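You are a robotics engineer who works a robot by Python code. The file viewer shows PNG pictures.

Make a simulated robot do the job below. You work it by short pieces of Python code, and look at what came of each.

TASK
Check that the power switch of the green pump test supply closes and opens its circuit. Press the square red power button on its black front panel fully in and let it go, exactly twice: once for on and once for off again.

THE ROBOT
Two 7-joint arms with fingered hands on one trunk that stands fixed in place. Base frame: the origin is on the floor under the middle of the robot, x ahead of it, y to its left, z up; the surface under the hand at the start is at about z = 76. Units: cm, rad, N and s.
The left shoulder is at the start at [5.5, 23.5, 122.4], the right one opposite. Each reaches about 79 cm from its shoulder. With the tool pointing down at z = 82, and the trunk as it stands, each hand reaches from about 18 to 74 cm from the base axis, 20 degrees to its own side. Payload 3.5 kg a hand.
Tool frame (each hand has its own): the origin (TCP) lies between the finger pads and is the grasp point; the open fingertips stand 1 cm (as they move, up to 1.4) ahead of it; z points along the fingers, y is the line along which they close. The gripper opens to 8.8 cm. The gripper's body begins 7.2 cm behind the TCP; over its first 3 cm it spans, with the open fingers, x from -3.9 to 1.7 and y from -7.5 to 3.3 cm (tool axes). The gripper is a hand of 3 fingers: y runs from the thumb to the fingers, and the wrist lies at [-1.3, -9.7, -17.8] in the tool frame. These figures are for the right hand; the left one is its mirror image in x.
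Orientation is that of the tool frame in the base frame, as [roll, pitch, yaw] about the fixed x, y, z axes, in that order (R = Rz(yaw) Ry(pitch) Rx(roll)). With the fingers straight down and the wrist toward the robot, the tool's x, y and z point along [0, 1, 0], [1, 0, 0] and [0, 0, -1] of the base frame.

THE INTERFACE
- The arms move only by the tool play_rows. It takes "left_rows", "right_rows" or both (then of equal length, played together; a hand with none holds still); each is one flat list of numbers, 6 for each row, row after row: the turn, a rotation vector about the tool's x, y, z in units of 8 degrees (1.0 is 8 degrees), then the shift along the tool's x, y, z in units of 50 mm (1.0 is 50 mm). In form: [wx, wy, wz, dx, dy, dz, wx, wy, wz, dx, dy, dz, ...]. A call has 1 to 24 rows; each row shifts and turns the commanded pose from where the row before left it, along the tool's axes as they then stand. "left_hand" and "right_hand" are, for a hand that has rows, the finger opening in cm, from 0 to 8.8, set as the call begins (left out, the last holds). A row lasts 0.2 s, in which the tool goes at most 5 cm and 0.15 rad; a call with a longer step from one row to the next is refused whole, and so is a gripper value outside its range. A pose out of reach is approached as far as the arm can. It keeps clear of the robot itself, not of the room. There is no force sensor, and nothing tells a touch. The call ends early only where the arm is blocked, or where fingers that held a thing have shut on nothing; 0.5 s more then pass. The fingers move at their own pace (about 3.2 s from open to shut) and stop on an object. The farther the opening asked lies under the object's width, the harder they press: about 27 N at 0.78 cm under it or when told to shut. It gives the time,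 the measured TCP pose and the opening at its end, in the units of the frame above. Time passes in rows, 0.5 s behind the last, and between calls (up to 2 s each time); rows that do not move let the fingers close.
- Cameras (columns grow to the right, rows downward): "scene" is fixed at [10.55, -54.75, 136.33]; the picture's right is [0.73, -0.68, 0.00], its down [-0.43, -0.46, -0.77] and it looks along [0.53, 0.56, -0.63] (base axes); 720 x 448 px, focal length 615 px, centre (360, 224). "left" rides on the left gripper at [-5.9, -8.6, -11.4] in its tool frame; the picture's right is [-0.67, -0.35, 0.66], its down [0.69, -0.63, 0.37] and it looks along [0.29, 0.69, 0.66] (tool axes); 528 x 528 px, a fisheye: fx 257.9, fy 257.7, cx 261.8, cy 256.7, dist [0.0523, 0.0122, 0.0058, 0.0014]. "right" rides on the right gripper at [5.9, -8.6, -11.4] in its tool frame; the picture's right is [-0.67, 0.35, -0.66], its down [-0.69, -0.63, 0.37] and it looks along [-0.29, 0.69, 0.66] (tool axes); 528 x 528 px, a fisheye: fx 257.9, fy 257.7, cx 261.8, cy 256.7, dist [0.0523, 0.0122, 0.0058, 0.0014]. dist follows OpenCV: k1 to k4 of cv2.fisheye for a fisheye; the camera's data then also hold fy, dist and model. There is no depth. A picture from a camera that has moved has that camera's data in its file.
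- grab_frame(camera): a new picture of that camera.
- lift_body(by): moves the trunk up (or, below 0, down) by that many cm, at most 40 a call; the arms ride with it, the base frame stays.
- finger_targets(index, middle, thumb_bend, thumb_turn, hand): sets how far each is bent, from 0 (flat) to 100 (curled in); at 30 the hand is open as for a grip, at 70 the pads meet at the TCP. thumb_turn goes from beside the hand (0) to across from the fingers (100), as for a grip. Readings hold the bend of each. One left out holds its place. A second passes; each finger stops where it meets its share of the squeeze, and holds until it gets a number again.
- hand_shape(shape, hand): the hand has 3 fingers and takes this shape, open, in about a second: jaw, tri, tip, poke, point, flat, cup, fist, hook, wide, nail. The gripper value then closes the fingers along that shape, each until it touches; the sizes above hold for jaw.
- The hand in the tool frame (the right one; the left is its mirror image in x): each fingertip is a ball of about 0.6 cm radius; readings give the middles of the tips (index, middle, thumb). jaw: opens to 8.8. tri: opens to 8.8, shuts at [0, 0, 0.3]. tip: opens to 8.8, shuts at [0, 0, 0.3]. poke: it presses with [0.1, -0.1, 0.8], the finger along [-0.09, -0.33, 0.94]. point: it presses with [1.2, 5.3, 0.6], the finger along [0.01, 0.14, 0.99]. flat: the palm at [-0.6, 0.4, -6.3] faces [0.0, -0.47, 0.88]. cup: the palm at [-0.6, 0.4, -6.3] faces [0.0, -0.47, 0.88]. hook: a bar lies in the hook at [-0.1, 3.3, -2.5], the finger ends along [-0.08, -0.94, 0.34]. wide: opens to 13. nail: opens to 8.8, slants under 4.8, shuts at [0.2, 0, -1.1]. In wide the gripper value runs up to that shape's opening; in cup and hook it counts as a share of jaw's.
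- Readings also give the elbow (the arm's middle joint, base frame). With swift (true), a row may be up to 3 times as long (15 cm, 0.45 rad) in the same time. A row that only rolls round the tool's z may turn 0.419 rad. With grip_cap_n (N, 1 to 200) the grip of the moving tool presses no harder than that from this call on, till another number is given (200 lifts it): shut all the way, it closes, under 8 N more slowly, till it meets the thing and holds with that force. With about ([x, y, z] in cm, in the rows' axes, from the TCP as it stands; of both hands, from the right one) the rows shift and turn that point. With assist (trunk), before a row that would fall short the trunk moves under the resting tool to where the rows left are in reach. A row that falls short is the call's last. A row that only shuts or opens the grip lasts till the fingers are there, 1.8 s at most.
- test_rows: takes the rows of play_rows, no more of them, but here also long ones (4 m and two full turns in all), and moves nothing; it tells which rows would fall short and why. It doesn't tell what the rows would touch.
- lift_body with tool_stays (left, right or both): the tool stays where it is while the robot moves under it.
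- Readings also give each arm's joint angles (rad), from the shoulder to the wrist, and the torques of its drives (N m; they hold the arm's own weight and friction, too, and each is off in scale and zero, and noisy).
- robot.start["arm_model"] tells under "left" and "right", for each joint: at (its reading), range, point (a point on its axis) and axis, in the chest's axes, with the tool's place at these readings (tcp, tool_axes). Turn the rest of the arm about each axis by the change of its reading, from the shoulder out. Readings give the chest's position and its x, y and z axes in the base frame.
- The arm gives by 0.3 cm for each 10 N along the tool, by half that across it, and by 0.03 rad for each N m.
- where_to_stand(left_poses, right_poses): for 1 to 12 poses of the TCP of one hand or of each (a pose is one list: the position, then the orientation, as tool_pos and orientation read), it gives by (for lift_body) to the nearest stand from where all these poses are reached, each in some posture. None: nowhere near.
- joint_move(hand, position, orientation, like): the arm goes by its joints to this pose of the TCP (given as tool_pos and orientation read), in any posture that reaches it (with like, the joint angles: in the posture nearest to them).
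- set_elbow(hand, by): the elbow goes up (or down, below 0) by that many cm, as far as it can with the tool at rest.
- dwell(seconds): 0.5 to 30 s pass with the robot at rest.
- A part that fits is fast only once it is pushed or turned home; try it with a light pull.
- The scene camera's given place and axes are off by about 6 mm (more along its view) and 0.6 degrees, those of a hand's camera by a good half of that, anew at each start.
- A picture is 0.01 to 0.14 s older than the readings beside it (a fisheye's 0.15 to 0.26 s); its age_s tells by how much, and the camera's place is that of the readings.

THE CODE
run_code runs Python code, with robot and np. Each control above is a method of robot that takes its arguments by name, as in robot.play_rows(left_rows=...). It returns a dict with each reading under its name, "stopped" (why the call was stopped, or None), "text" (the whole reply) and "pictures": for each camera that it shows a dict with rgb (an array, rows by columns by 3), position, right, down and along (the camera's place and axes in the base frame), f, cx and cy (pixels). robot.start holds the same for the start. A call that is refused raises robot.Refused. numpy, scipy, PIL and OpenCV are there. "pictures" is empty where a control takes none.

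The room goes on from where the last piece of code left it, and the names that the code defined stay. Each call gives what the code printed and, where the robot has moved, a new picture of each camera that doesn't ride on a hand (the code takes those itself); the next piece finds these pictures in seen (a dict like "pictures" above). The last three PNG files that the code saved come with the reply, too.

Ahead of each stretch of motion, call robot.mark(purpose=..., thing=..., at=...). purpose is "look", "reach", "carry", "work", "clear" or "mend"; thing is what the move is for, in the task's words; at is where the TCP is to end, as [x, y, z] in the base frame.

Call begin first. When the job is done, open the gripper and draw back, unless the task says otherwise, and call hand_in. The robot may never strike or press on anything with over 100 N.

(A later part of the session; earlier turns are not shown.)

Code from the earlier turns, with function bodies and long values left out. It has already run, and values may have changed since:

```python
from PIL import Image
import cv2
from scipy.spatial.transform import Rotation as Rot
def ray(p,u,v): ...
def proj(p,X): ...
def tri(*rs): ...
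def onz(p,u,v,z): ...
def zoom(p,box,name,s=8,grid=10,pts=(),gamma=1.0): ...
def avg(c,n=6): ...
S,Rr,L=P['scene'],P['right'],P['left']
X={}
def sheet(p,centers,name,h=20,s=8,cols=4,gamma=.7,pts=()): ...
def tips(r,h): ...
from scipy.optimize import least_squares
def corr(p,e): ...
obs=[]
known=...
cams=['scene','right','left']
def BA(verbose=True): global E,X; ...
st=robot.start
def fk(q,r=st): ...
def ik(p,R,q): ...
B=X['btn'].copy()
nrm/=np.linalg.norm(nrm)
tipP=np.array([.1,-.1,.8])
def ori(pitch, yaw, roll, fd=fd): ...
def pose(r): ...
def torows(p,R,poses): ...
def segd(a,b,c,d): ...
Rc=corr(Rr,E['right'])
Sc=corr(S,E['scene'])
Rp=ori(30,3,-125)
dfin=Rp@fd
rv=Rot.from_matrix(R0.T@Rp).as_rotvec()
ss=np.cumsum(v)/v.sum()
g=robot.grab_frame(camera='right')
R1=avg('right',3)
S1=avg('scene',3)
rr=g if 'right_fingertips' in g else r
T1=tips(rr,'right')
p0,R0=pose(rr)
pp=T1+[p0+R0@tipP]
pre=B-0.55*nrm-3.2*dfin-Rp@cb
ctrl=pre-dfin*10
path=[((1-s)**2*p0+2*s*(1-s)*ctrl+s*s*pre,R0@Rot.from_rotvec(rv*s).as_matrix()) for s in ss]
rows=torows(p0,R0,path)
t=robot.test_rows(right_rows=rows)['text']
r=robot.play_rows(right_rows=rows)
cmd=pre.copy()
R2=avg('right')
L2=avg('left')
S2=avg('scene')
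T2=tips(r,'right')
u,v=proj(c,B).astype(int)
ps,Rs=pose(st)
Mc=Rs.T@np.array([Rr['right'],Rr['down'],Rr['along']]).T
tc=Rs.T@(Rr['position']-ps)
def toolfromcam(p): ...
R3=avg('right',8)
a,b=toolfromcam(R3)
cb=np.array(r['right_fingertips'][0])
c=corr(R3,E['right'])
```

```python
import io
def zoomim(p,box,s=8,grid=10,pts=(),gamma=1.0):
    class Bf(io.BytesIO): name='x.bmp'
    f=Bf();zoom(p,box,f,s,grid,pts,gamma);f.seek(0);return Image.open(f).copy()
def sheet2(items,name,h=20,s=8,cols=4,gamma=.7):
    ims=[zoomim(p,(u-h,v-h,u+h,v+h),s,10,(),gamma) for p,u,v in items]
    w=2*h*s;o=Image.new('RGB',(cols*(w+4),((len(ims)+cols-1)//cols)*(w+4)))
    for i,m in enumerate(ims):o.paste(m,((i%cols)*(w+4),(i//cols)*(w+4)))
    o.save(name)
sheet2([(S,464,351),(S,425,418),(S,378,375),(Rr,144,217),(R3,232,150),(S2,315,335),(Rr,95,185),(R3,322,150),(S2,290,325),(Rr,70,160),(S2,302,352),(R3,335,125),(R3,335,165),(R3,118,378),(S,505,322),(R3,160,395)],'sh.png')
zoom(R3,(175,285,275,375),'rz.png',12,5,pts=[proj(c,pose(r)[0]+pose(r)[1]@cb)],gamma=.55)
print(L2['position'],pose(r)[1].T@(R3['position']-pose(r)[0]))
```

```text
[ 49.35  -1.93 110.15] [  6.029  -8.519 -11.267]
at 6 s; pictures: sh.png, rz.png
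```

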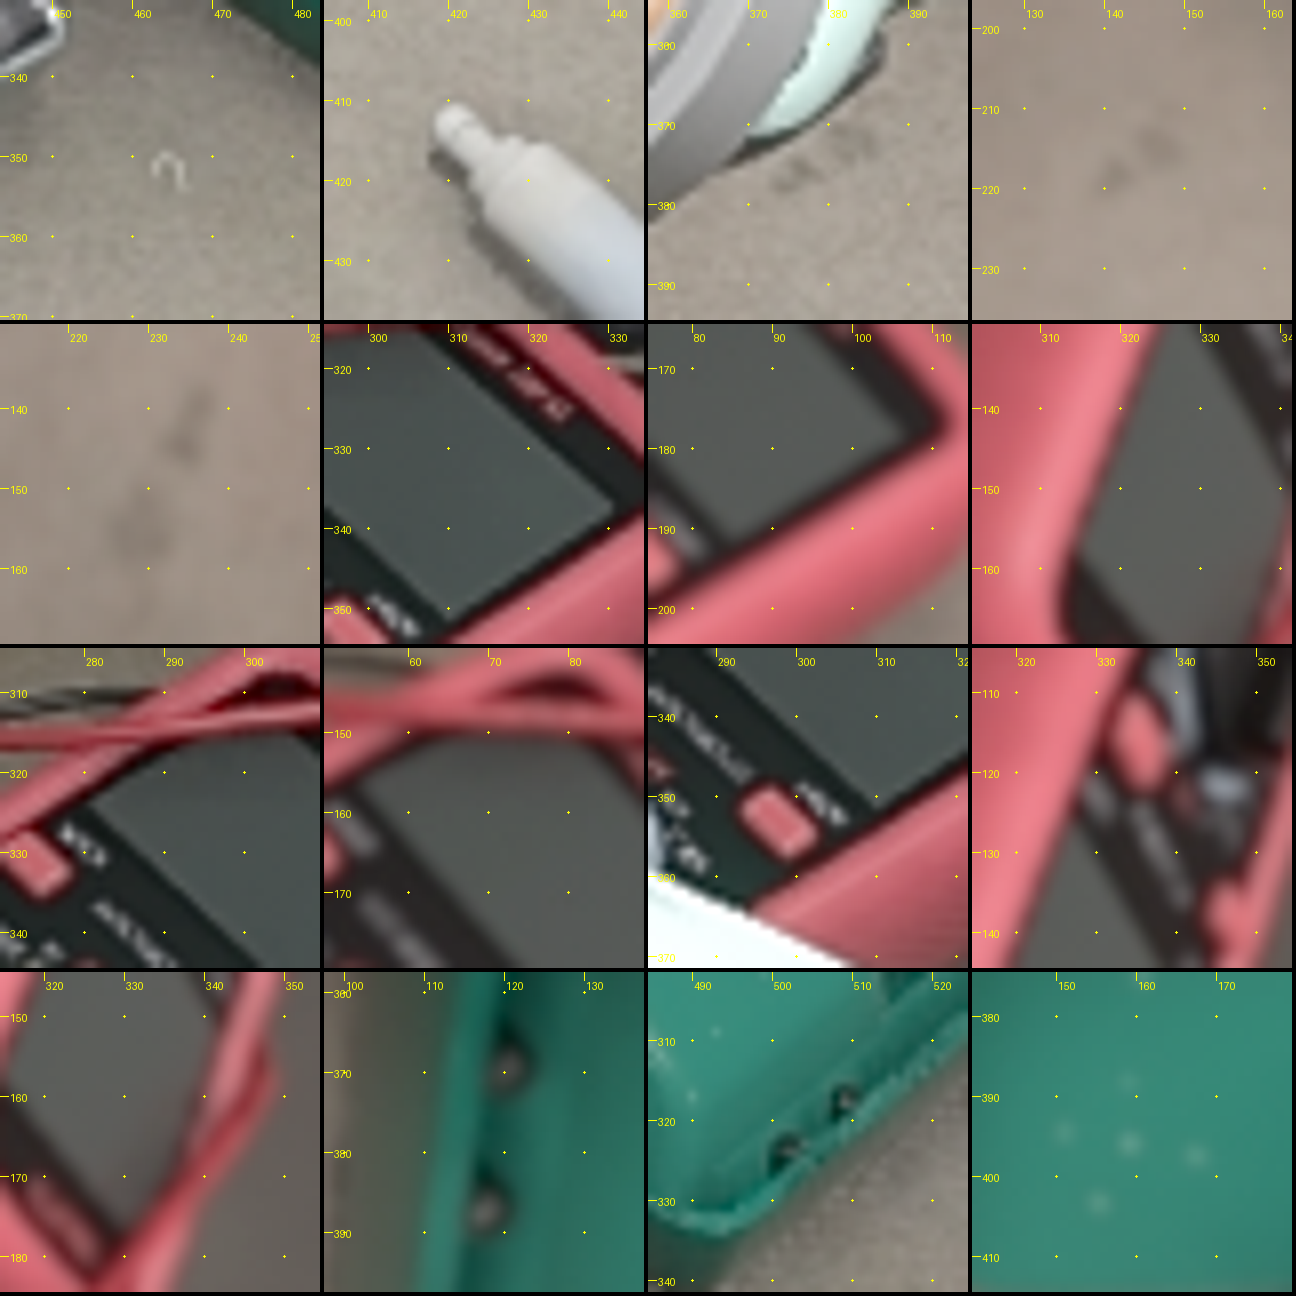

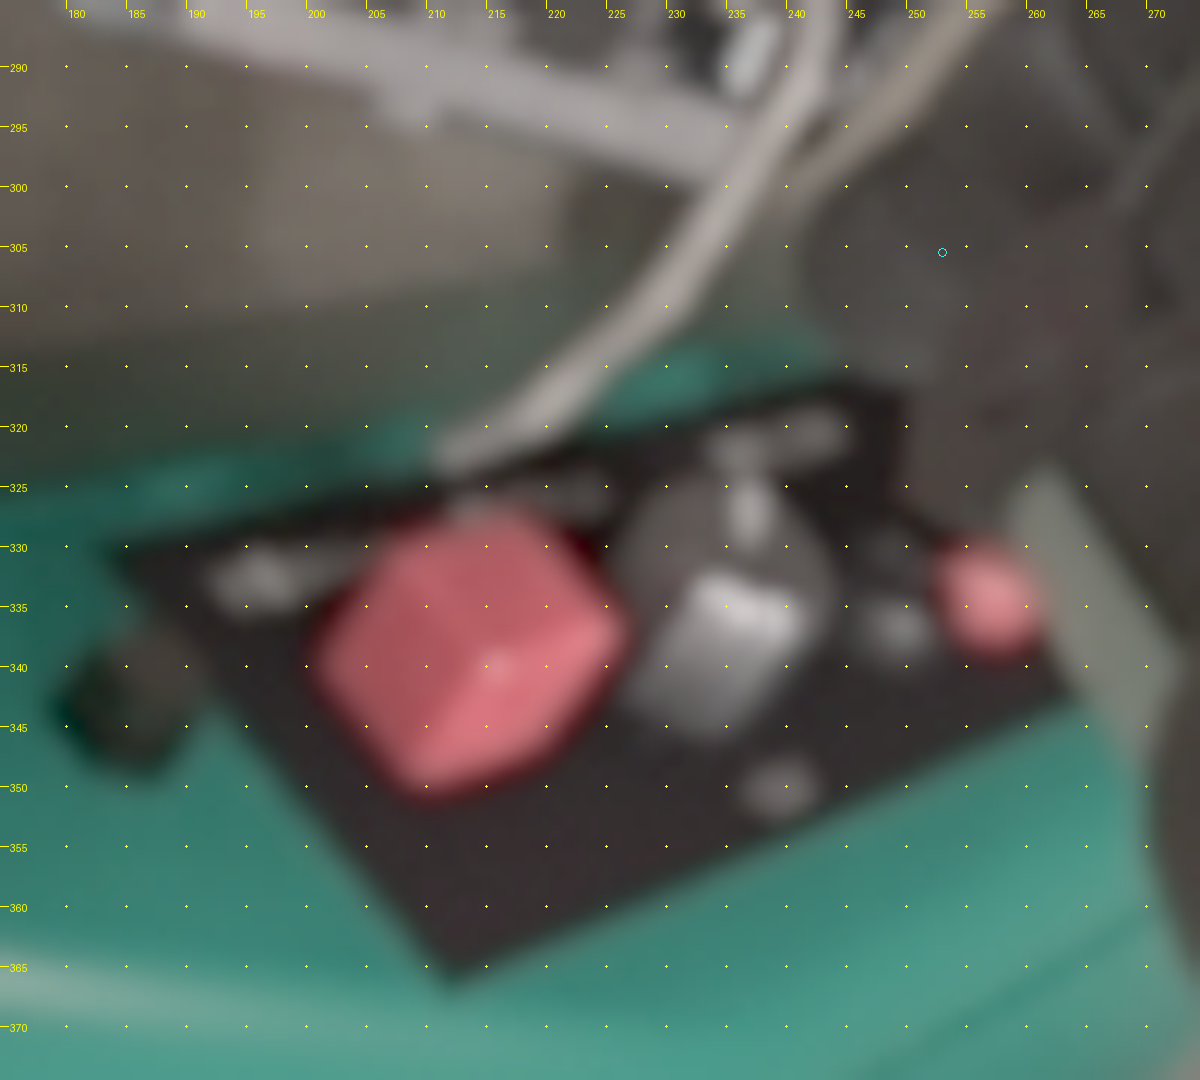

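```python
obs=[o for o in obs if o[0] not in('btn','pumpc2','sdend','wire')]
new={'btn':dict(S0=(454.05,300.05),R0=(211.3,163.0),R3=(217.3,333.2)),
'bTR':dict(S0=(458.3,298.8),R3=(216,340.3)),'bTL':dict(S0=(451.3,294.6),R3=(226.8,336.8)),'bBL':dict(S0=(449.9,301.1),R3=(218.3,326.3)),'bBR':dict(S0=(456.7,305.7),R3=(208,329.3)),
'bTRb':dict(S0=(463.5,296.5),R3=(209.3,351.5)),
'TR':dict(R3=(212,367.3)),'BR':dict(R3=(182.3,330.3)),'sBL':dict(R3=(245.7,493)),'sBR':dict(R3=(216.7,523.8)),'sTL':dict(R3=(282,521.3)),
'hook':dict(S0=(464.2,349.4),R3=(135,280.2)),'dirt':dict(S0=(377,376),R0=(141.3,218.5),R3=(234.8,143.5)),
'hold':dict(S0=(297.7,353.2),R3=(335.4,116)),'mmc':dict(S0=(331.2,337.2),R0=(107.2,178.5)),'mmc2':dict(S0=(280.2,323.7),R0=(53.7,157.7)),
's1':dict(S0=(501.8,323.5),R3=(120.3,369.2)),'s2':dict(S0=(509.2,317.4),R3=(117.8,387)),
'set':dict(S0=(448.8,279.8),R0=(209.8,146.2),R3=(239.4,350.3)),'lab':dict(S0=(459.6,306.4),R3=(196,333.2)),
'wire':dict(S0=(448,302.7),R0=(204,163.5),R3=(211.5,322.5))}
for k,d in new.items():
    for n,q in d.items():obs.append((k,n,q,1.5 if k in('wire','dirt') else .6))
tnom={'right':np.array([5.9,-8.6,-11.4]),'left':np.array([-5.9,-8.6,-11.4])}
def hview(p,r,h):
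    R=Rot.from_euler('xyz',r[h+'_orientation']).as_matrix();t=np.array(r[h+'_tool_pos'])
    t=(t+p['position']-R@tnom[h])/2;q=dict(p);q['position']=t+R@tnom[h]
    return dict(h=h,p=q,t=t,R=R,tips=np.array(r[h+'_fingertips']))
HV={'R0':hview(Rr,st,'right'),'L0':hview(L,st,'left'),'R3':hview(R3,r,'right')}
kn=[('R0',0,'S0',(412,358),1),('R0',1,'S0',(424.5,368.3),1),('L0',0,'S0',(348.3,84),1),('L0',1,'S0',(341.8,81),1),('L0',2,'S0',(288.5,105.5),1.5),
('R0',0,'R0',(272.5,250.7),1.2),('R0',1,'R0',(285,264),1.2),('L0',0,'L0',(250,252.5),1.2),('L0',1,'L0',(237.3,266.3),1.2),('R3',0,'R3',(250.8,307.2),1.2)]
def BA2():
    names=sorted({o[0] for o in obs if sum(1 for b in obs if b[0]==o[0])>1});hv=list(HV);n0=18+6*len(hv)
    def build(x):
        e={c:x[6*i:6*i+6] for i,c in enumerate(cams)};V={'S0':corr(S,e['scene'])};T={}
        for i,n in enumerate(hv):
            d=x[18+6*i:24+6*i];H=HV[n];dR=Rot.from_rotvec(d[3:]).as_matrix();q=corr(H['p'],e[H['h']])
            q['position']=H['t']+d[:3]+dR@(q['position']-H['t'])
            for a in('right','down','along'):q[a]=dR@q[a]
            V[n]=q;T[n]=(H['t']+d[:3],dR@H['R'])
        return e,V,T
    V0=build(np.zeros(n0))[1]
    x0=[tri(*[ray(V0[o[1]],*o[2]) for o in obs if o[0]==n])[0] for n in names]
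    def res(x):
        e,V,T=build(x);pts=dict(zip(names,x[n0:].reshape(-1,3)))
        r=[(proj(V[n],pts[k])-q)/s for k,n,q,s in obs if k in pts]+[(proj(V[n],T[h][0]+T[h][1]@HV[h]['tips'][i])-q)/s for h,i,n,q,s in kn]
        r+=[e['scene']/[.4,.4,.7,.007,.007,.007],e['right']/[.22,.22,.35,.004,.004,.004],e['left']/[.22,.22,.35,.004,.004,.004],x[18:n0]/np.tile([.13]*3+[.003]*3,len(hv))]
        return np.concatenate(r)
    s=least_squares(res,np.r_[np.zeros(n0),np.ravel(x0)],loss='soft_l1',f_scale=2,x_scale='jac')
    e,V,T=build(s.x);Xn=dict(zip(names,s.x[n0:].reshape(-1,3)))
    print(e,s.x[18:n0].reshape(-1,6),s.cost)
    for n in names:print(n,Xn[n],[(o[1],tuple(np.round(proj(V[o[1]],Xn[n])-o[2],1).tolist())) for o in obs if o[0]==n])
    for h,i,n,q,sg in kn:print(h,n,proj(V[n],T[h][0]+T[h][1]@HV[h]['tips'][i])-q)
    C=np.linalg.inv(s.jac.T@s.jac);G=np.zeros((3,len(s.x)));j=n0+3*names.index('btn');G[:,j:j+3]=np.eye(3);j=n0-6;G[:,j:j+3]=-np.eye(3)
    print('sd btn-tool',np.sqrt(np.diag(G@C@G.T)))
    return e,V,T,Xn
E2,V,T,X2=BA2()
A=np.array([X2[k] for k in['TL','TR','BL','BR','set','lab']]);print(np.linalg.svd(A-A.mean(0))[2])
ball=T['R3'][0]+T['R3'][1]@cb;print('ball',ball,'to btn',X2['btn']-ball)
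```

```text
{'scene': array([-0.252,  0.145, -0.478,  0.012,  0.001, -0.003]), 'right': array([-0.096, -0.192,  0.462, -0.003,  0.001, -0.   ]), 'left': array([ 0.111, -0.245,  0.271,  0.   ,  0.002, -0.001])} [[ 0.056 -0.004  0.079 -0.001  0.001 -0.001]
 [-0.024 -0.031 -0.004 -0.     0.001  0.   ]
 [ 0.002  0.033 -0.073  0.    -0.     0.   ]] 16.23590581793357
BL [ 56.822 -13.109  78.817] [('S0', (0.2, -0.3)), ('R0', (-0.2, 0.2)), ('L0', (0.1, 0.0))]
BR [ 56.975 -24.27   78.616] [('S0', (-0.2, -0.1)), ('R0', (-0.1, 0.4)), ('R3', (-0.0, 0.1))]
TL [ 57.653 -13.129  81.866] [('S0', (0.3, 0.5)), ('R0', (-0.2, -0.7)), ('L0', (0.0, 0.0))]
TR [ 57.65  -24.395  81.971] [('S0', (-0.1, -0.2)), ('R0', (0.8, -0.4)), ('R3', (-0.1, -0.2))]
bBL [ 55.861 -22.76   80.33 ] [('S0', (-0.0, 0.0)), ('R3', (0.0, 0.0))]
bBR [ 55.82  -23.904  80.407] [('S0', (0.0, -0.0)), ('R3', (-0.0, -0.0))]
bTL [ 56.227 -22.609  81.166] [('S0', (0.2, -0.2)), ('R3', (-0.0, -0.1))]
bTR [ 56.285 -23.673  81.129] [('S0', (-0.0, 0.0)), ('R3', (0.0, 0.0))]
bTRb [ 57.258 -23.774  80.984] [('S0', (0.2, -0.2)), ('R3', (0.0, -0.2))]
btn [ 56.111 -23.157  80.697] [('S0', (-0.2, -0.3)), ('R0', (0.1, 0.3)), ('R3', (-0.1, -0.0))]
conn [ 73.904 -44.868  76.239] [('S0', (-0.1, 0.1)), ('R0', (0.2, 0.2)), ('L0', (-0.2, -0.1))]
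dirt [ 43.468 -22.343  75.844] [('S0', (-0.2, -0.1)), ('R0', (0.2, -0.3)), ('R3', (-0.2, -0.1))]
dispBL [ 56.973 -13.61   80.089] [('S0', (0.2, -0.1)), ('R0', (-0.4, 0.0)), ('L0', (0.1, -0.1))]
dispTL [ 57.322 -13.57   81.294] [('S0', (-0.3, 0.2)), ('R0', (0.2, -0.1)), ('L0', (-0.1, -0.1))]
hold [ 36.906 -15.676  79.571] [('S0', (-0.0, -0.1)), ('R3', (-0.0, -0.0))]
hook [ 54.548 -26.83   75.53 ] [('S0', (-0.0, 0.5)), ('R3', (0.2, 0.2))]
jack [ 57.234 -17.74   80.969] [('S0', (-0.1, -0.0)), ('R0', (-0.3, 0.1)), ('L0', (-0.0, -0.3))]
lab [ 56.854 -23.657  79.36 ] [('S0', (0.0, -0.0)), ('R3', (-0.0, -0.0))]
mmc [ 41.182 -16.766  79.961] [('S0', (0.0, -0.1)), ('R0', (-0.0, 0.1))]
mmc2 [ 37.702 -11.332  80.445] [('S0', (-0.2, 0.6)), ('R0', (0.2, -0.5))]
plugend [ 54.029 -17.731  81.766] [('S0', (0.0, 0.2)), ('R0', (0.0, -0.3))]
pumpc1 [ 53.712 -21.577  80.292] [('S0', (-0.0, -0.2)), ('R0', (-0.1, 0.3))]
s1 [ 59.155 -28.698  78.489] [('S0', (-0.0, 0.0)), ('R3', (-0.0, 0.0))]
s2 [ 60.631 -28.732  78.549] [('S0', (-0.1, 0.0)), ('R3', (-0.0, 0.0))]
sBL [94.184 -4.749 85.673] [('S0', (0.0, 0.1)), ('R0', (-0.1, 0.0)), ('L0', (-0.0, 0.2)), ('R3', (0.1, 0.2))]
sBR [ 94.295 -13.064  85.655] [('S0', (0.3, -0.1)), ('R0', (0.0, -0.2)), ('L0', (0.1, -0.0)), ('R3', (0.1, -0.2))]
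sTL [94.11  -4.855 93.865] [('S0', (-0.2, -0.7)), ('R0', (-0.3, 0.1)), ('L0', (0.5, 0.0)), ('R3', (-0.1, 0.1))]
sTR [ 94.166 -12.922  93.882] [('S0', (0.3, -0.1)), ('R0', (-0.4, -0.4)), ('L0', (0.3, -0.0))]
screw [ 57.068 -25.099  79.846] [('S0', (0.0, -0.1)), ('R0', (-0.0, 0.1))]
sdcap [ 62.45  -35.596  76.989] [('S0', (0.0, -0.2)), ('R0', (-0.1, 0.3))]
sdtip [ 75.505 -34.985  76.324] [('S0', (-0.2, 0.1)), ('R0', (0.4, 0.2)), ('L0', (-0.2, 0.1))]
set [ 57.602 -20.948  81.616] [('S0', (0.1, 0.2)), ('R0', (-0.2, -0.0)), ('R3', (0.1, 0.1))]
tcorner [93.685 -2.571 75.519] [('S0', (-0.2, -0.0)), ('R0', (0.1, 0.3)), ('L0', (-0.2, -0.1))]
wire [ 56.249 -22.266  79.362] [('S0', (0.2, 0.2)), ('R0', (-0.6, 0.5)), ('R3', (0.3, 0.3))]
R0 S0 [-0.388  0.73 ]
R0 S0 [ 0.105 -0.432]
L0 S0 [0.107 0.381]
L0 S0 [0.235 0.142]
L0 S0 [ 1.261 -0.312]
R0 R0 [0.818 1.247]
R0 R0 [0.697 0.334]
L0 L0 [-0.262  0.585]
L0 L0 [-0.08  -0.506]
R3 R3 [-1.44  -1.599]
sd btn-tool [0.11  0.148 0.124]
[[ 0.003  1.     0.019]
 [ 0.245 -0.019  0.969]
 [-0.97  -0.002  0.245]]
ball [ 52.909 -23.725  82.537] to btn [ 3.202  0.567 -1.84 ]
at 6 s; pictures: none, as the robot has not moved
```

```python
nrm=np.array([.97,.002,-.245]);nrm/=np.linalg.norm(nrm)
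B=np.array([56.08,-23.2,80.73]);ball=np.array([52.93,-23.7,82.6])
def shift(d,fr):
    global cmd,r
    fr=np.array(fr,float);fr/=fr.sum();rows=[]
    for f in fr:rows+=[0,0,0]+[float(v) for v in Rp.T@d*f/5]
    r=robot.play_rows(right_rows=rows);cmd=cmd+d
    print('stopped',r['stopped'],'cmd',cmd,'pos',r['right_tool_pos'],'rot',Rot.from_matrix(Rp.T@pose(r)[1]).as_rotvec(),'\nbend',r['right_bend'],r['right_fingertips'][0],'tq',r['right_joint torques'])
r3=r;cmd3=cmd.copy()
d=B-nrm*1.1-ball
robot.mark(purpose='reach',thing='square red power button',at=[float(v) for v in cmd+d])
shift(d,[1,2,2,1])
R4=avg('right',8);L4=avg('left',3);S4=avg('scene',3);r4=r
def camnow(p):
    q=dict(V['R3']);q['position']=q['position']+p['position']-R3['position']
    M=np.array([p['right'],p['down'],p['along']]).T@np.linalg.inv(np.array([R3['right'],R3['down'],R3['along']]).T)
    for a in('right','down','along'):q[a]=M@q[a]
    return q
KS=['btn','bTR','bTL','bBL','bBR','bTRb','TR','BR','set','lab']
print(d,R4['position']-R3['position'],pose(r)[0]-pose(r3)[0])
zoom(R4,(195,270,295,360),'rz.png',12,5,pts=[proj(camnow(R4),X2[k]) for k in KS],gamma=.55)
Image.fromarray((255*(R4['rgb']/255)**.65).astype(np.uint8)).resize((1056,1056),Image.LANCZOS).rotate(135,Image.BICUBIC).save('r.png')
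```

```text
stopped None cmd [ 54.735 -23.193  81.336] pos [54.72, -23.25, 81.46] rot [-0.002  0.002 -0.001] 
bend [71.0, 93.0, 100.0, 100.0] [0.22, 0.05, 0.26] tq [9.88, 7.35, 4.77, 2.39, 0.41, -0.06, -0.03]
[ 2.083  0.498 -1.601] [ 2.08  0.55 -1.5 ] [ 1.85  0.48 -1.59]
at 8 s; pictures: scene, rz.png, r.png
```

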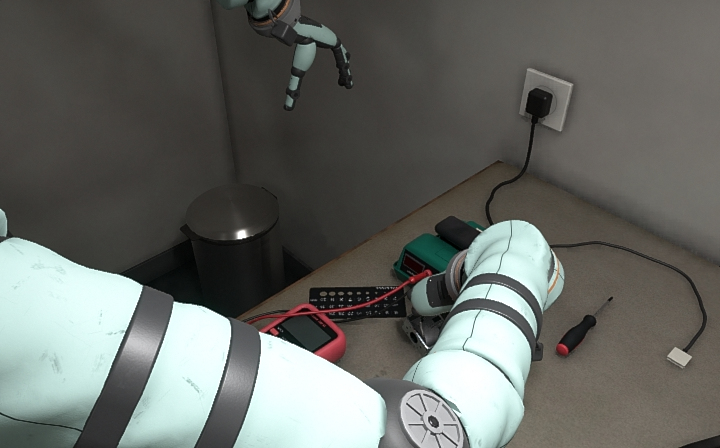

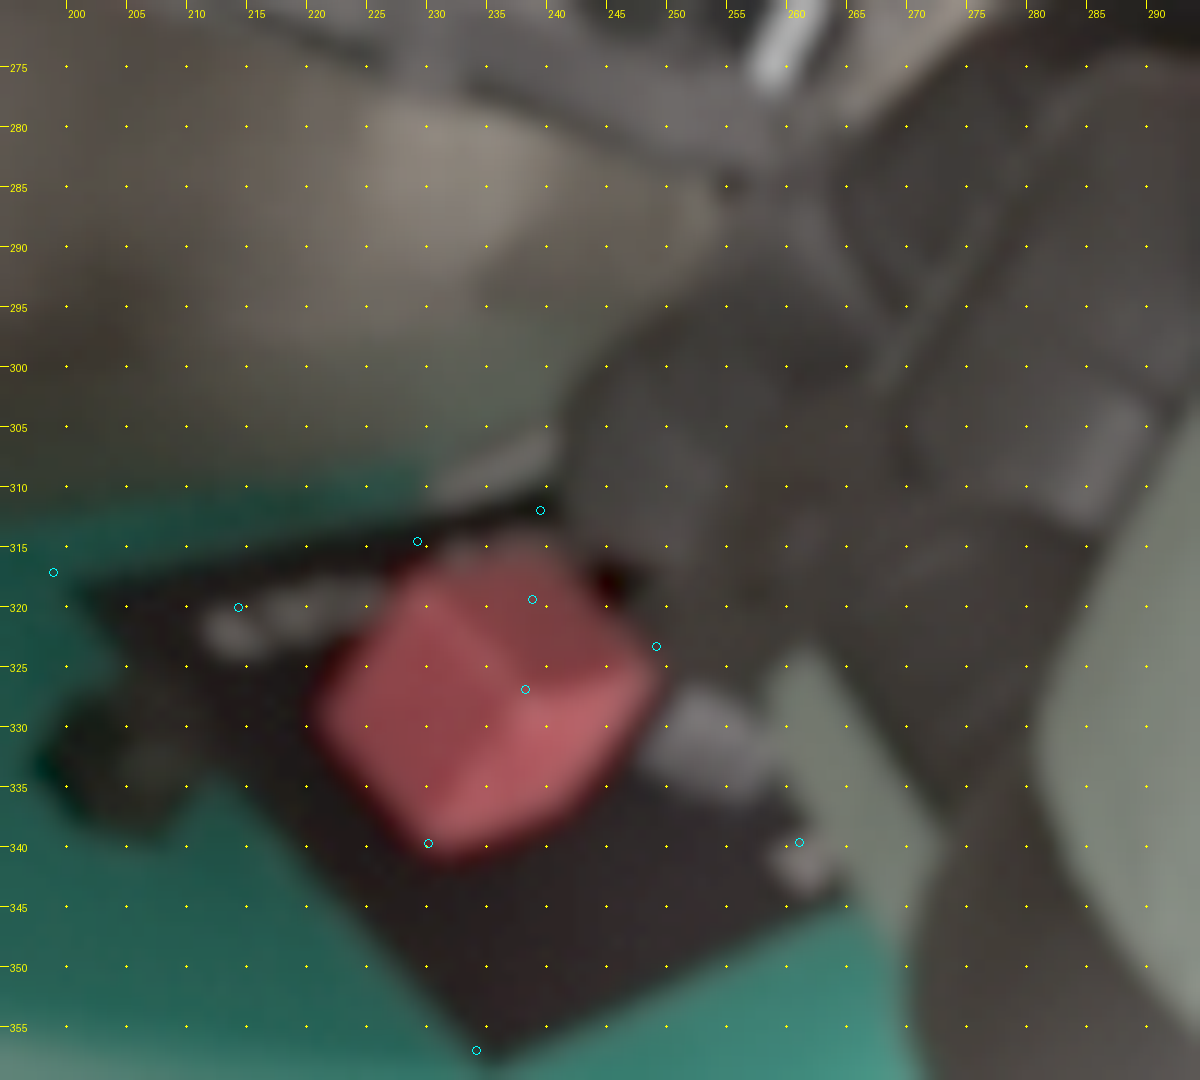

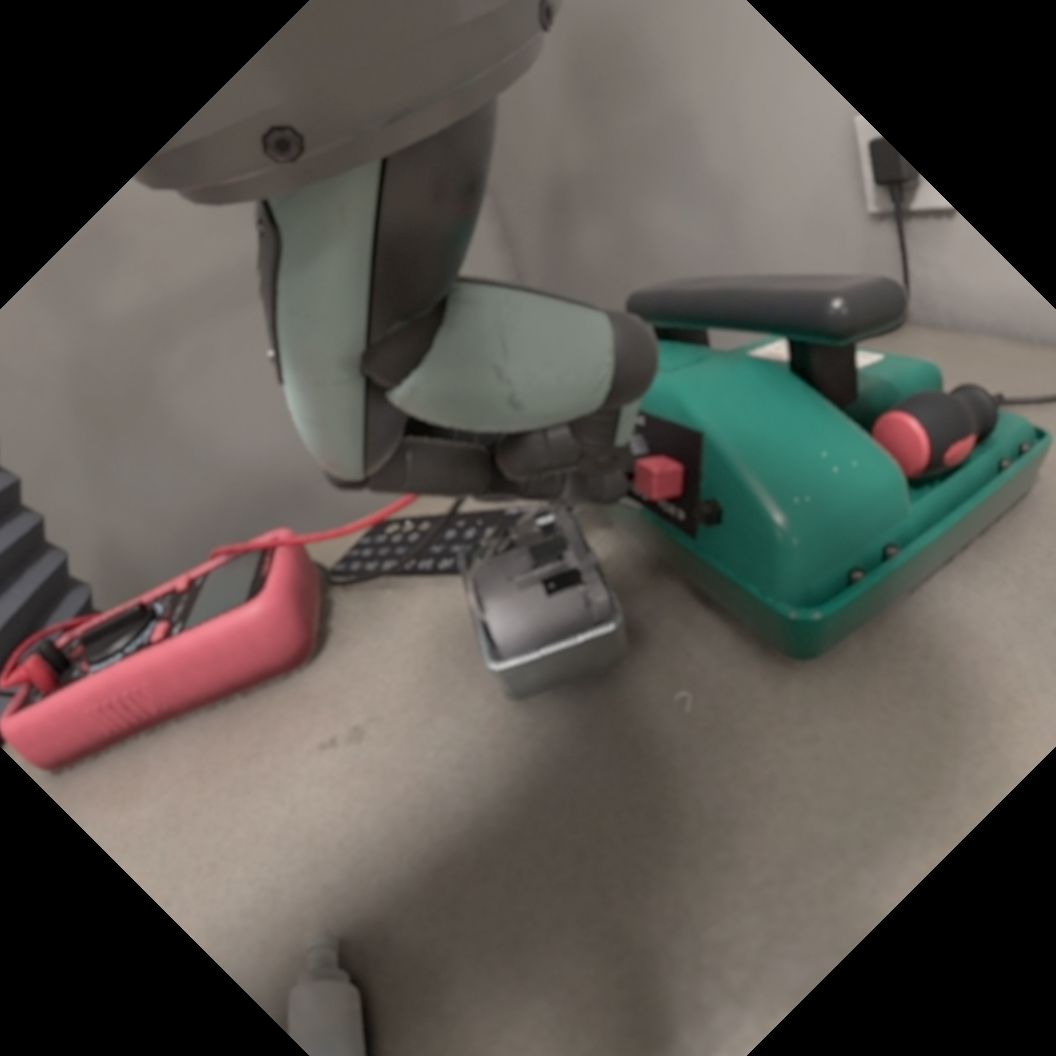

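```python
c4=camnow(R4);up=np.array([.245,0,.97]);lf=np.array([0,1.,0])
J=np.array([(proj(c4,B+.1*a)-proj(c4,B))*10 for a in(nrm,up,lf)]).T;print(J,np.linalg.solve(J[:,:2],np.array([239,321])-[250.8,307.2]))
def force(r,r0):
    q=np.array(r['right_joint angles']);p=fk(q)[0]
    Jq=np.array([(fk(q+1e-4*np.eye(7)[i])[0]-p)/1e-4/100 for i in range(7)])
    w=1/np.array([.4,.4,.3,.3,.1,.1,.1])
    return np.linalg.lstsq(Jq*w[:,None],w*(np.array(r['right_joint torques'])-r0['right_joint torques']),rcond=None)[0]
hist=[(R4,L4,S4,r4)]
def look():
    Rn,Ln,Sn=avg('right',8),avg('left',3),avg('scene',3);hist.append((Rn,Ln,Sn,r))
    print('along cam',(Rn['position']-R4['position'])@nrm,'tool',(pose(r)[0]-pose(r4)[0])@nrm,'F',force(r,r4))
    o=Image.new('RGB',(1510,1170))
    for i,h in enumerate(hist[-2:]):
        o.paste(zoomim(h[0],(195,290,270,365),10,5,gamma=.55),(760*i,0))
        o.paste(zoomim(h[1],(468,195,528,265),6,10,gamma=.8),(760*i,750))
        o.paste(zoomim(h[2],(385,225,445,295),6,10,gamma=.8),(760*i+370,750))
    o.save('cmp.png')
d=nrm*1.0-up*.1-lf*.05
robot.mark(purpose='work',thing='square red power button',at=[float(v) for v in cmd+d])
shift(d,[3,3,2,2]);look()
```

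```text
[[-8.197 10.774  9.68 ]
 [11.757 11.438 -2.524]] [ 1.287 -0.116]
stopped None cmd [ 55.681 -23.241  80.994] pos [55.63, -23.33, 81.11] rot [-0.003  0.001  0.   ] 
bend [71.0, 93.0, 100.0, 100.0] [0.22, 0.05, 0.26] tq [11.54, 7.07, 4.97, 2.81, 0.29, 0.46, -0.03]
along cam 0.9168342293627363 tool 0.9678405424303312 F [ 3.713  1.27  -0.911]
at 9 s; pictures: scene, cmp.png
```

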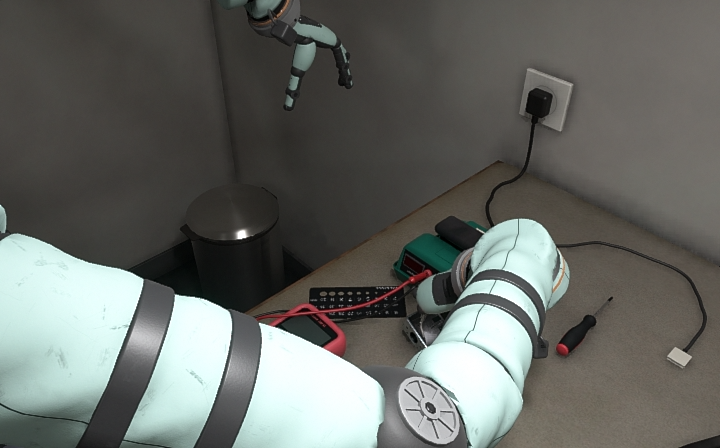

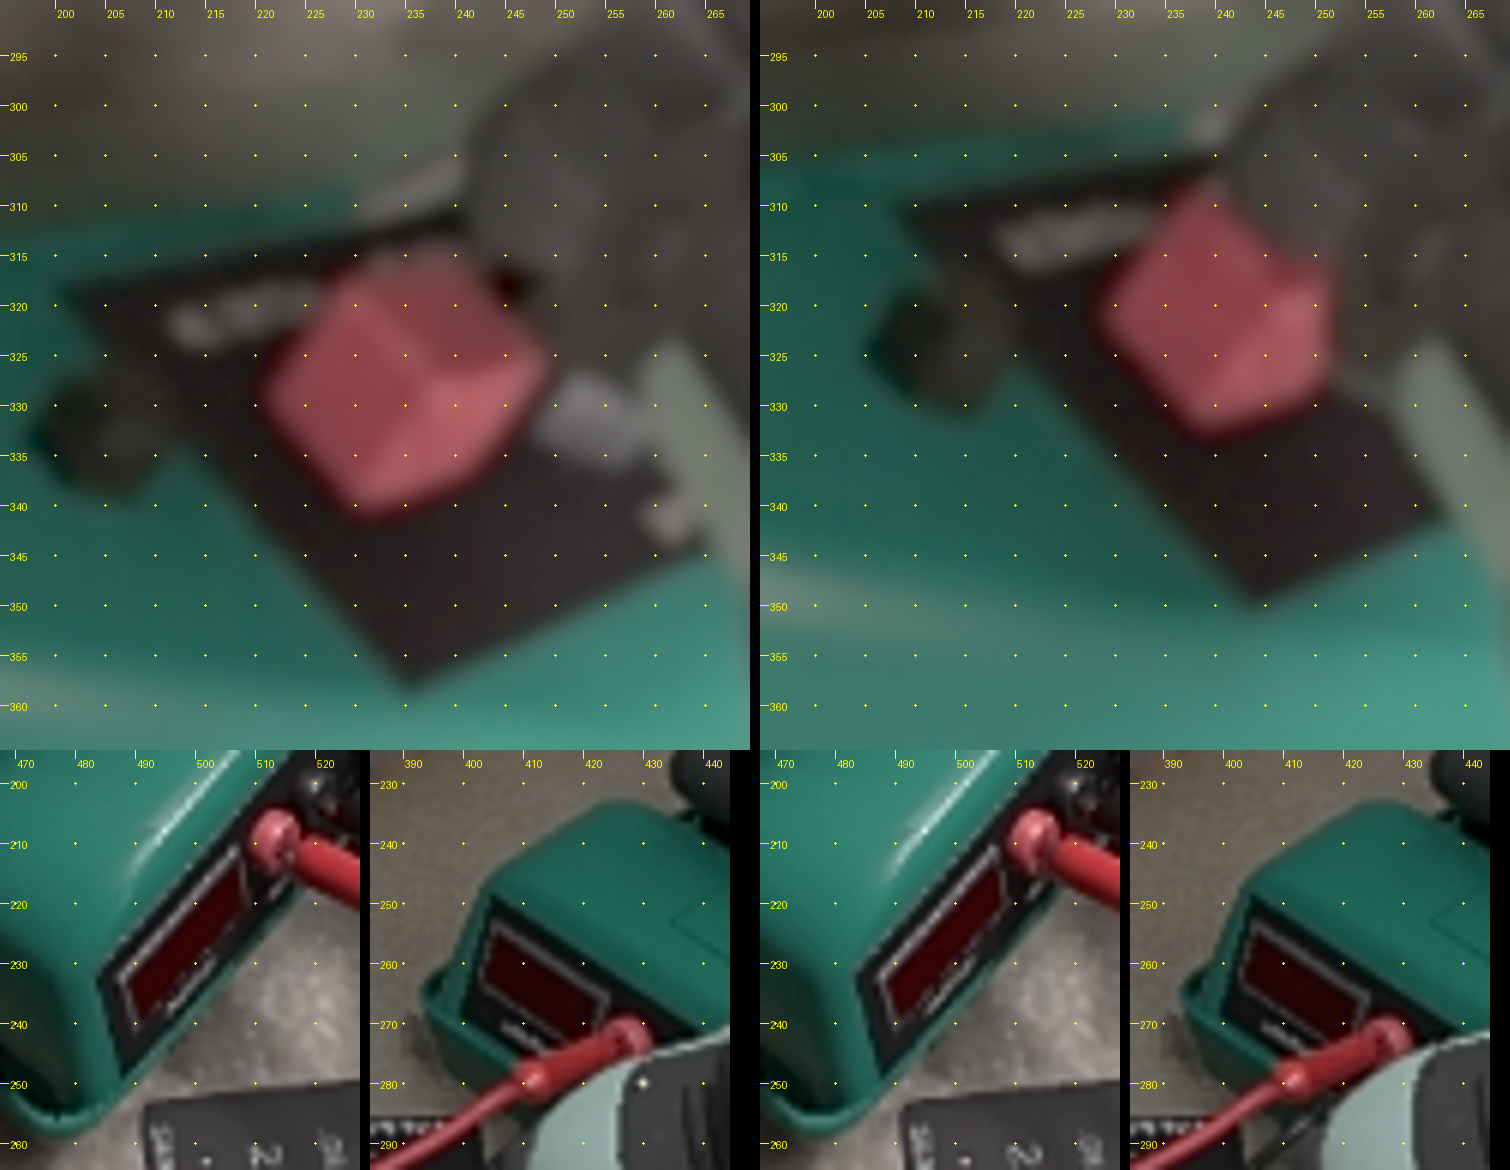

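```python
d=nrm*0.4
robot.mark(purpose='work',thing='square red power button',at=[float(v) for v in cmd+d])
shift(d,[1,1]);look()
```

```text
stopped None cmd [ 56.068 -23.241  80.896] pos [56.0, -23.16, 81.1] rot [-0.002  0.002 -0.002] 
bend [70.0, 93.0, 100.0, 100.0] [0.23, 0.15, 0.31] tq [12.51, 5.52, 5.0, 1.66, 0.21, 0.67, -0.15]
along cam 1.0379579804411396 tool 1.3293626543922687 F [ 7.56   2.796 -3.971]
at 10 s; pictures: scene, cmp.png
```

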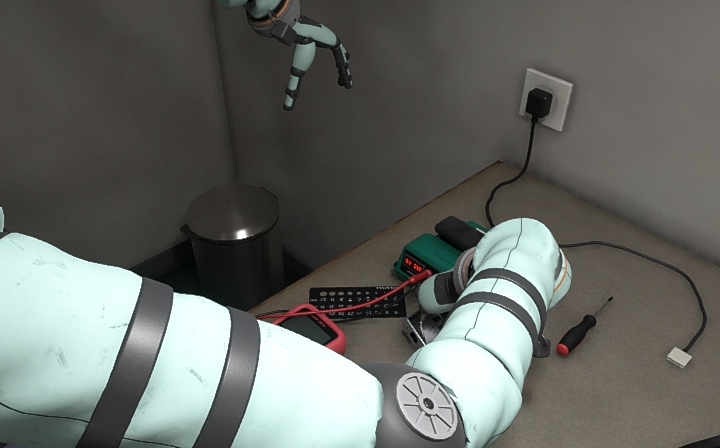

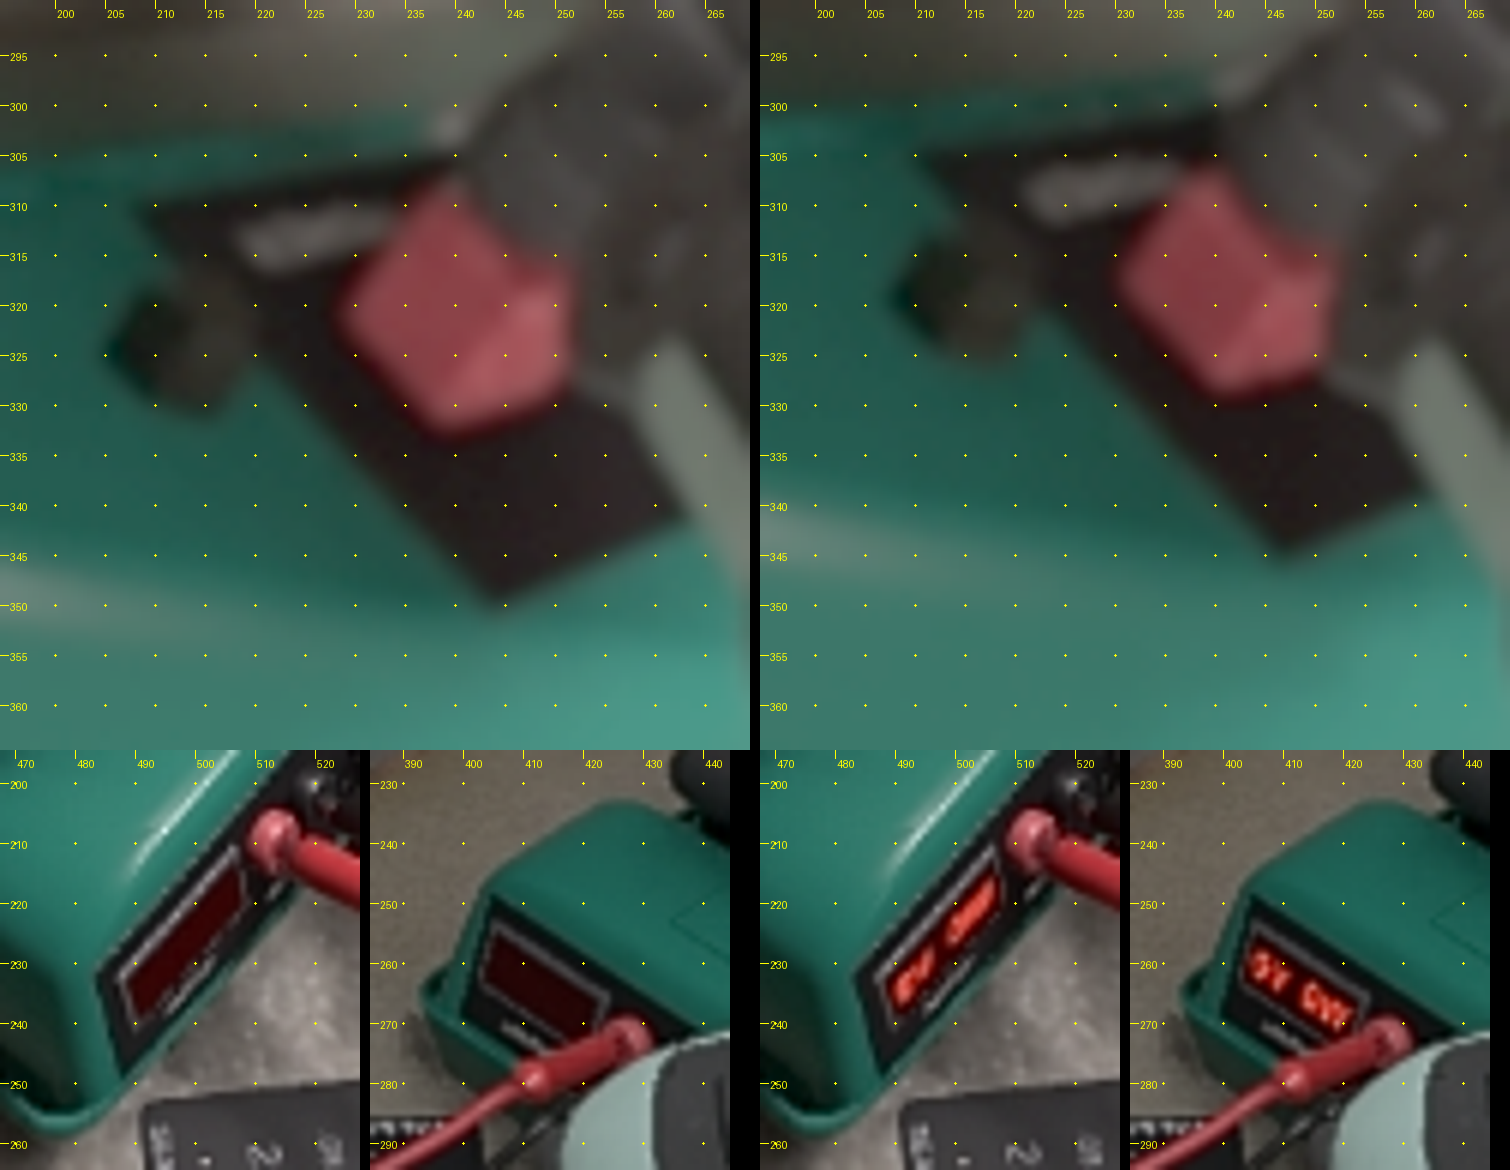

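```python
def aligned(h,ref=R4):
    # align on the panel's right end
    a=cv2.cvtColor(ref['rgb'],cv2.COLOR_RGB2GRAY).astype(np.float32);b=cv2.cvtColor(h['rgb'],cv2.COLOR_RGB2GRAY).astype(np.float32)
    m=cv2.matchTemplate(b[280:370,175:260],a[312:345,192:222],cv2.TM_CCOEFF_NORMED);y,x=np.unravel_index(m.argmax(),m.shape)
    W=np.array([[1,0,-(x+175-192)],[0,1,-(y+280-312)]],np.float32)
    mask=np.zeros(a.shape,np.uint8);cv2.fillPoly(mask,[np.array([(190,312),(222,310),(216,329),(229,346),(246,346),(250,358),(232,366),(190,342)])],1)
    _,W=cv2.findTransformECC(b,a,W,cv2.MOTION_AFFINE,(3,100,1e-6),mask,1)
    return cv2.warpAffine(h['rgb'].astype(np.float32),W,(528,528),flags=cv2.INTER_CUBIC),W
from scipy.ndimage import map_coordinates
def travel():
    o=Image.new('RGB',(4*364,364*((len(hist)+3)//4)))
    for i,h in enumerate(hist):
        im,W=aligned(h[0]);red=im[...,0]-im[...,1]
        s=np.linspace(0,1.8,181);out=[]
        for b0 in[(223,331),(224.5,333)]:
            pr=map_coordinates(red,[b0[1]-12.3*s,b0[0]+8.2*s],order=1);top=pr[30:60].mean();out.append(s[50+np.argmax(pr[50:]<top/2)])
        print(i,'length',out,'panel pos of tip',(W@[250.8,307.2,1]).round(1))
        o.paste(zoomim({'rgb':im.clip(0,255)},(213,305,253,345),9,5,gamma=.55),(364*(i%4),364*(i//4)))
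    o.save('al.png')
d=nrm*0.15
robot.mark(purpose='work',thing='square red power button',at=[float(v) for v in cmd+d])
shift(d,[1]);look();travel()
```

```text
stopped None cmd [ 56.214 -23.24   80.859] pos [55.84, -23.22, 81.07] rot [-0.004  0.002 -0.003] 
bend [70.0, 93.0, 100.0, 100.0] [0.17, 0.08, 0.38] tq [13.31, 6.41, 6.08, 2.12, 0.16, 1.58, -0.25]
along cam 1.1664083291049887 tool 1.1814613386052502 F [12.355  3.227 -4.171]
0 length [np.float64(1.1300000000000001), np.float64(1.33)] panel pos of tip [250.8 307.2]
1 length [np.float64(1.12), np.float64(1.2)] panel pos of tip [245.  315.3]
2 length [np.float64(0.9400000000000001), np.float64(1.0)] panel pos of tip [242.5 319. ]
3 length [np.float64(0.9400000000000001), np.float64(0.99)] panel pos of tip [242.2 319.4]
at 11 s; pictures: scene, cmp.png, al.png
```

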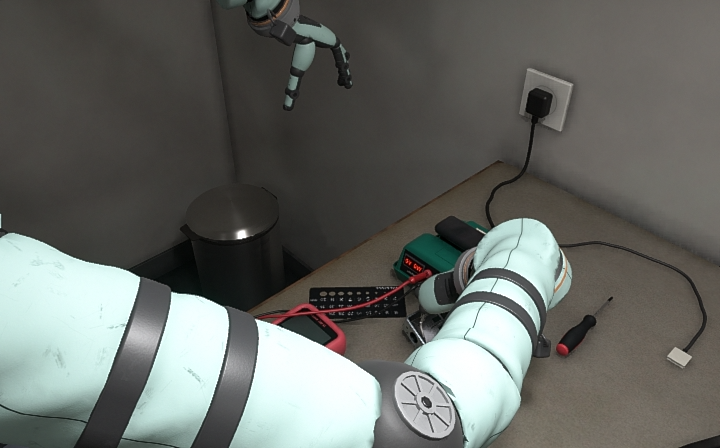

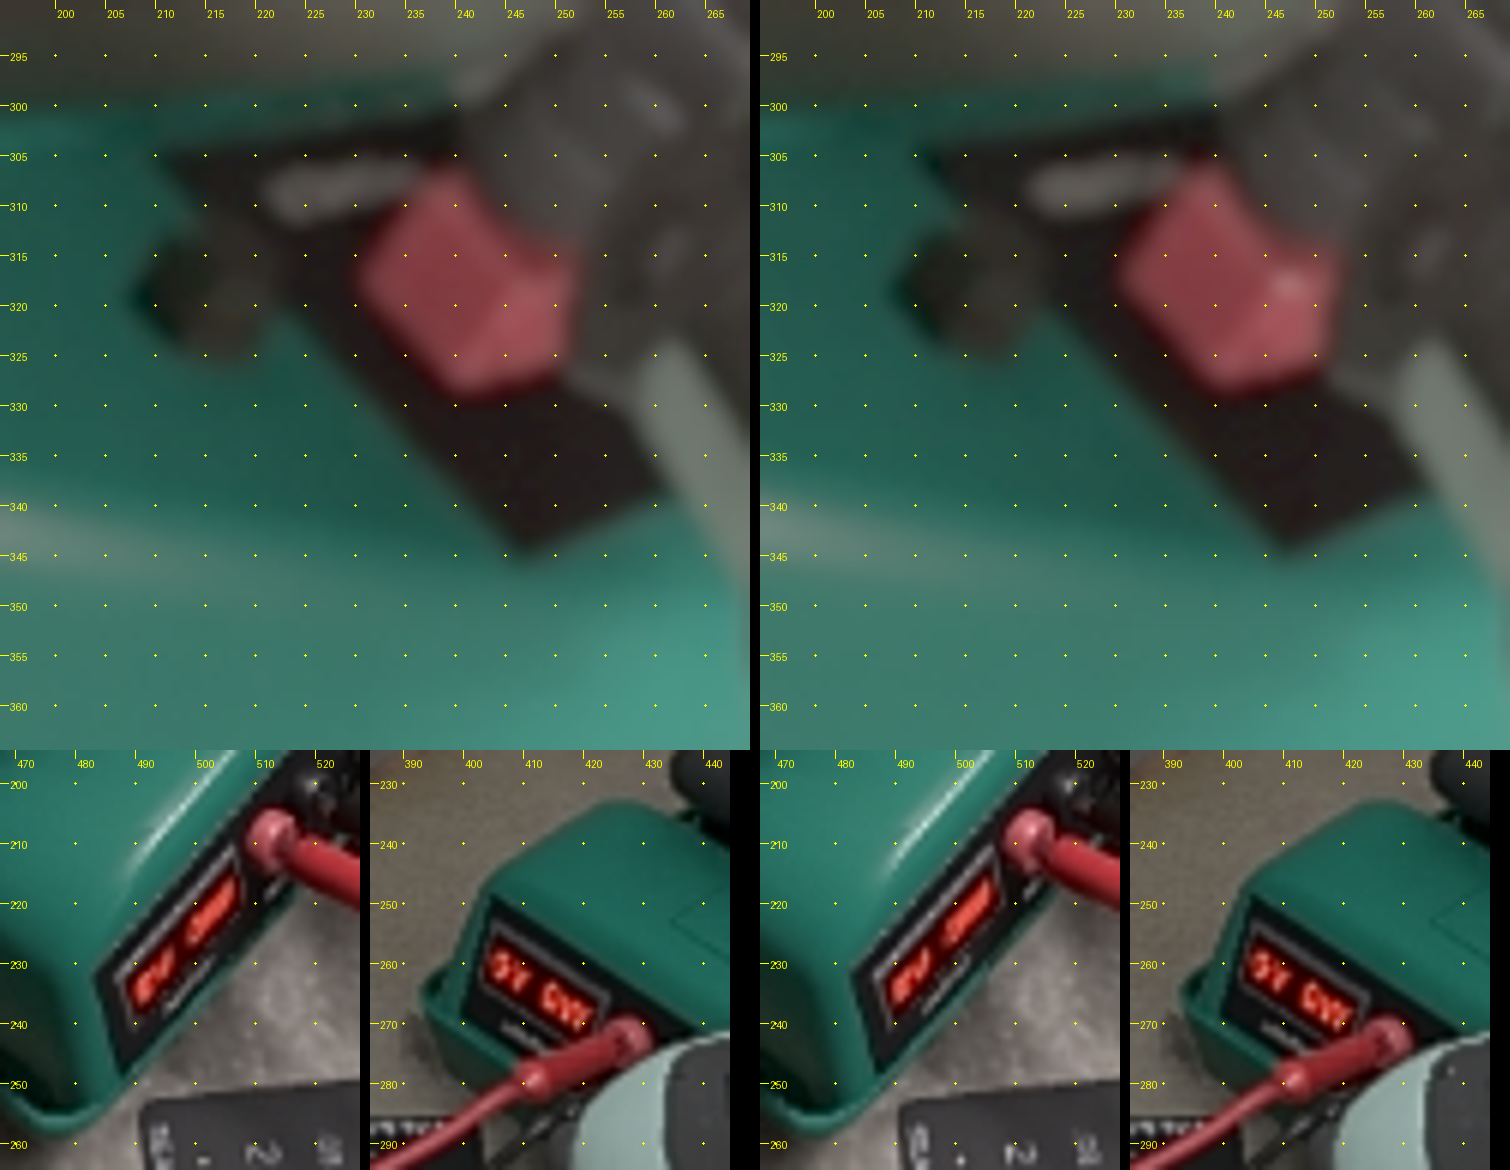

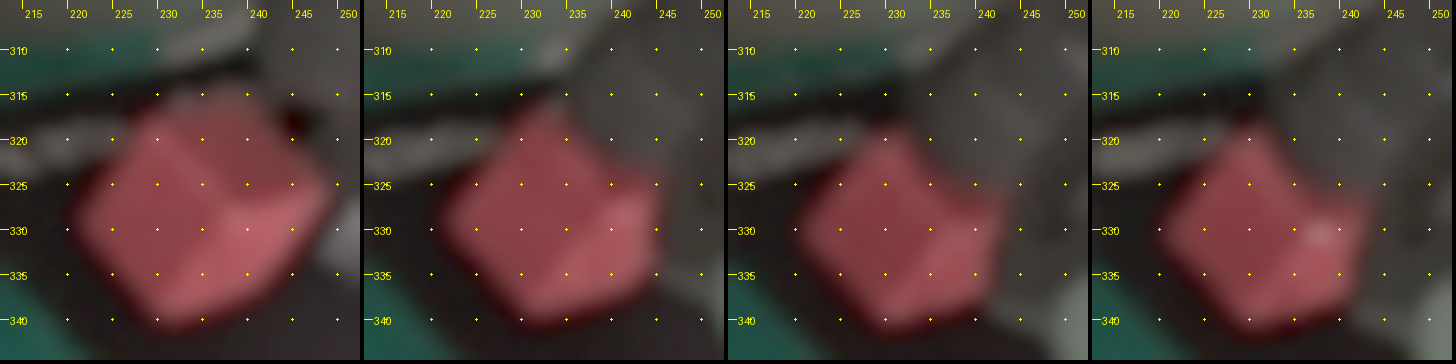

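```python
d=-nrm*1.3
robot.mark(purpose='work',thing='square red power button',at=[float(v) for v in cmd+d])
shift(d,[1,1.5,1]);look();travel()
```

```text
stopped None cmd [ 54.953 -23.243  81.178] pos [54.89, -23.26, 81.21] rot [0.    0.001 0.001] 
bend [71.0, 93.0, 100.0, 100.0] [0.11, 0.05, 0.32] tq [10.56, 6.58, 4.56, 1.87, 0.39, -0.04, -0.05]
along cam 0.27440256959526294 tool 0.22602503574318844 F [ 1.365  0.774 -1.301]
0 length [np.float64(1.1300000000000001), np.float64(1.33)] panel pos of tip [250.8 307.2]
1 length [np.float64(1.12), np.float64(1.2)] panel pos of tip [245.  315.3]
2 length [np.float64(0.9400000000000001), np.float64(1.0)] panel pos of tip [242.5 319. ]
3 length [np.float64(0.9400000000000001), np.float64(0.99)] panel pos of tip [242.2 319.4]
4 length [np.float64(1.07), np.float64(1.24)] panel pos of tip [246.9 309.4]
at 12 s; pictures: scene, cmp.png, al.png
```

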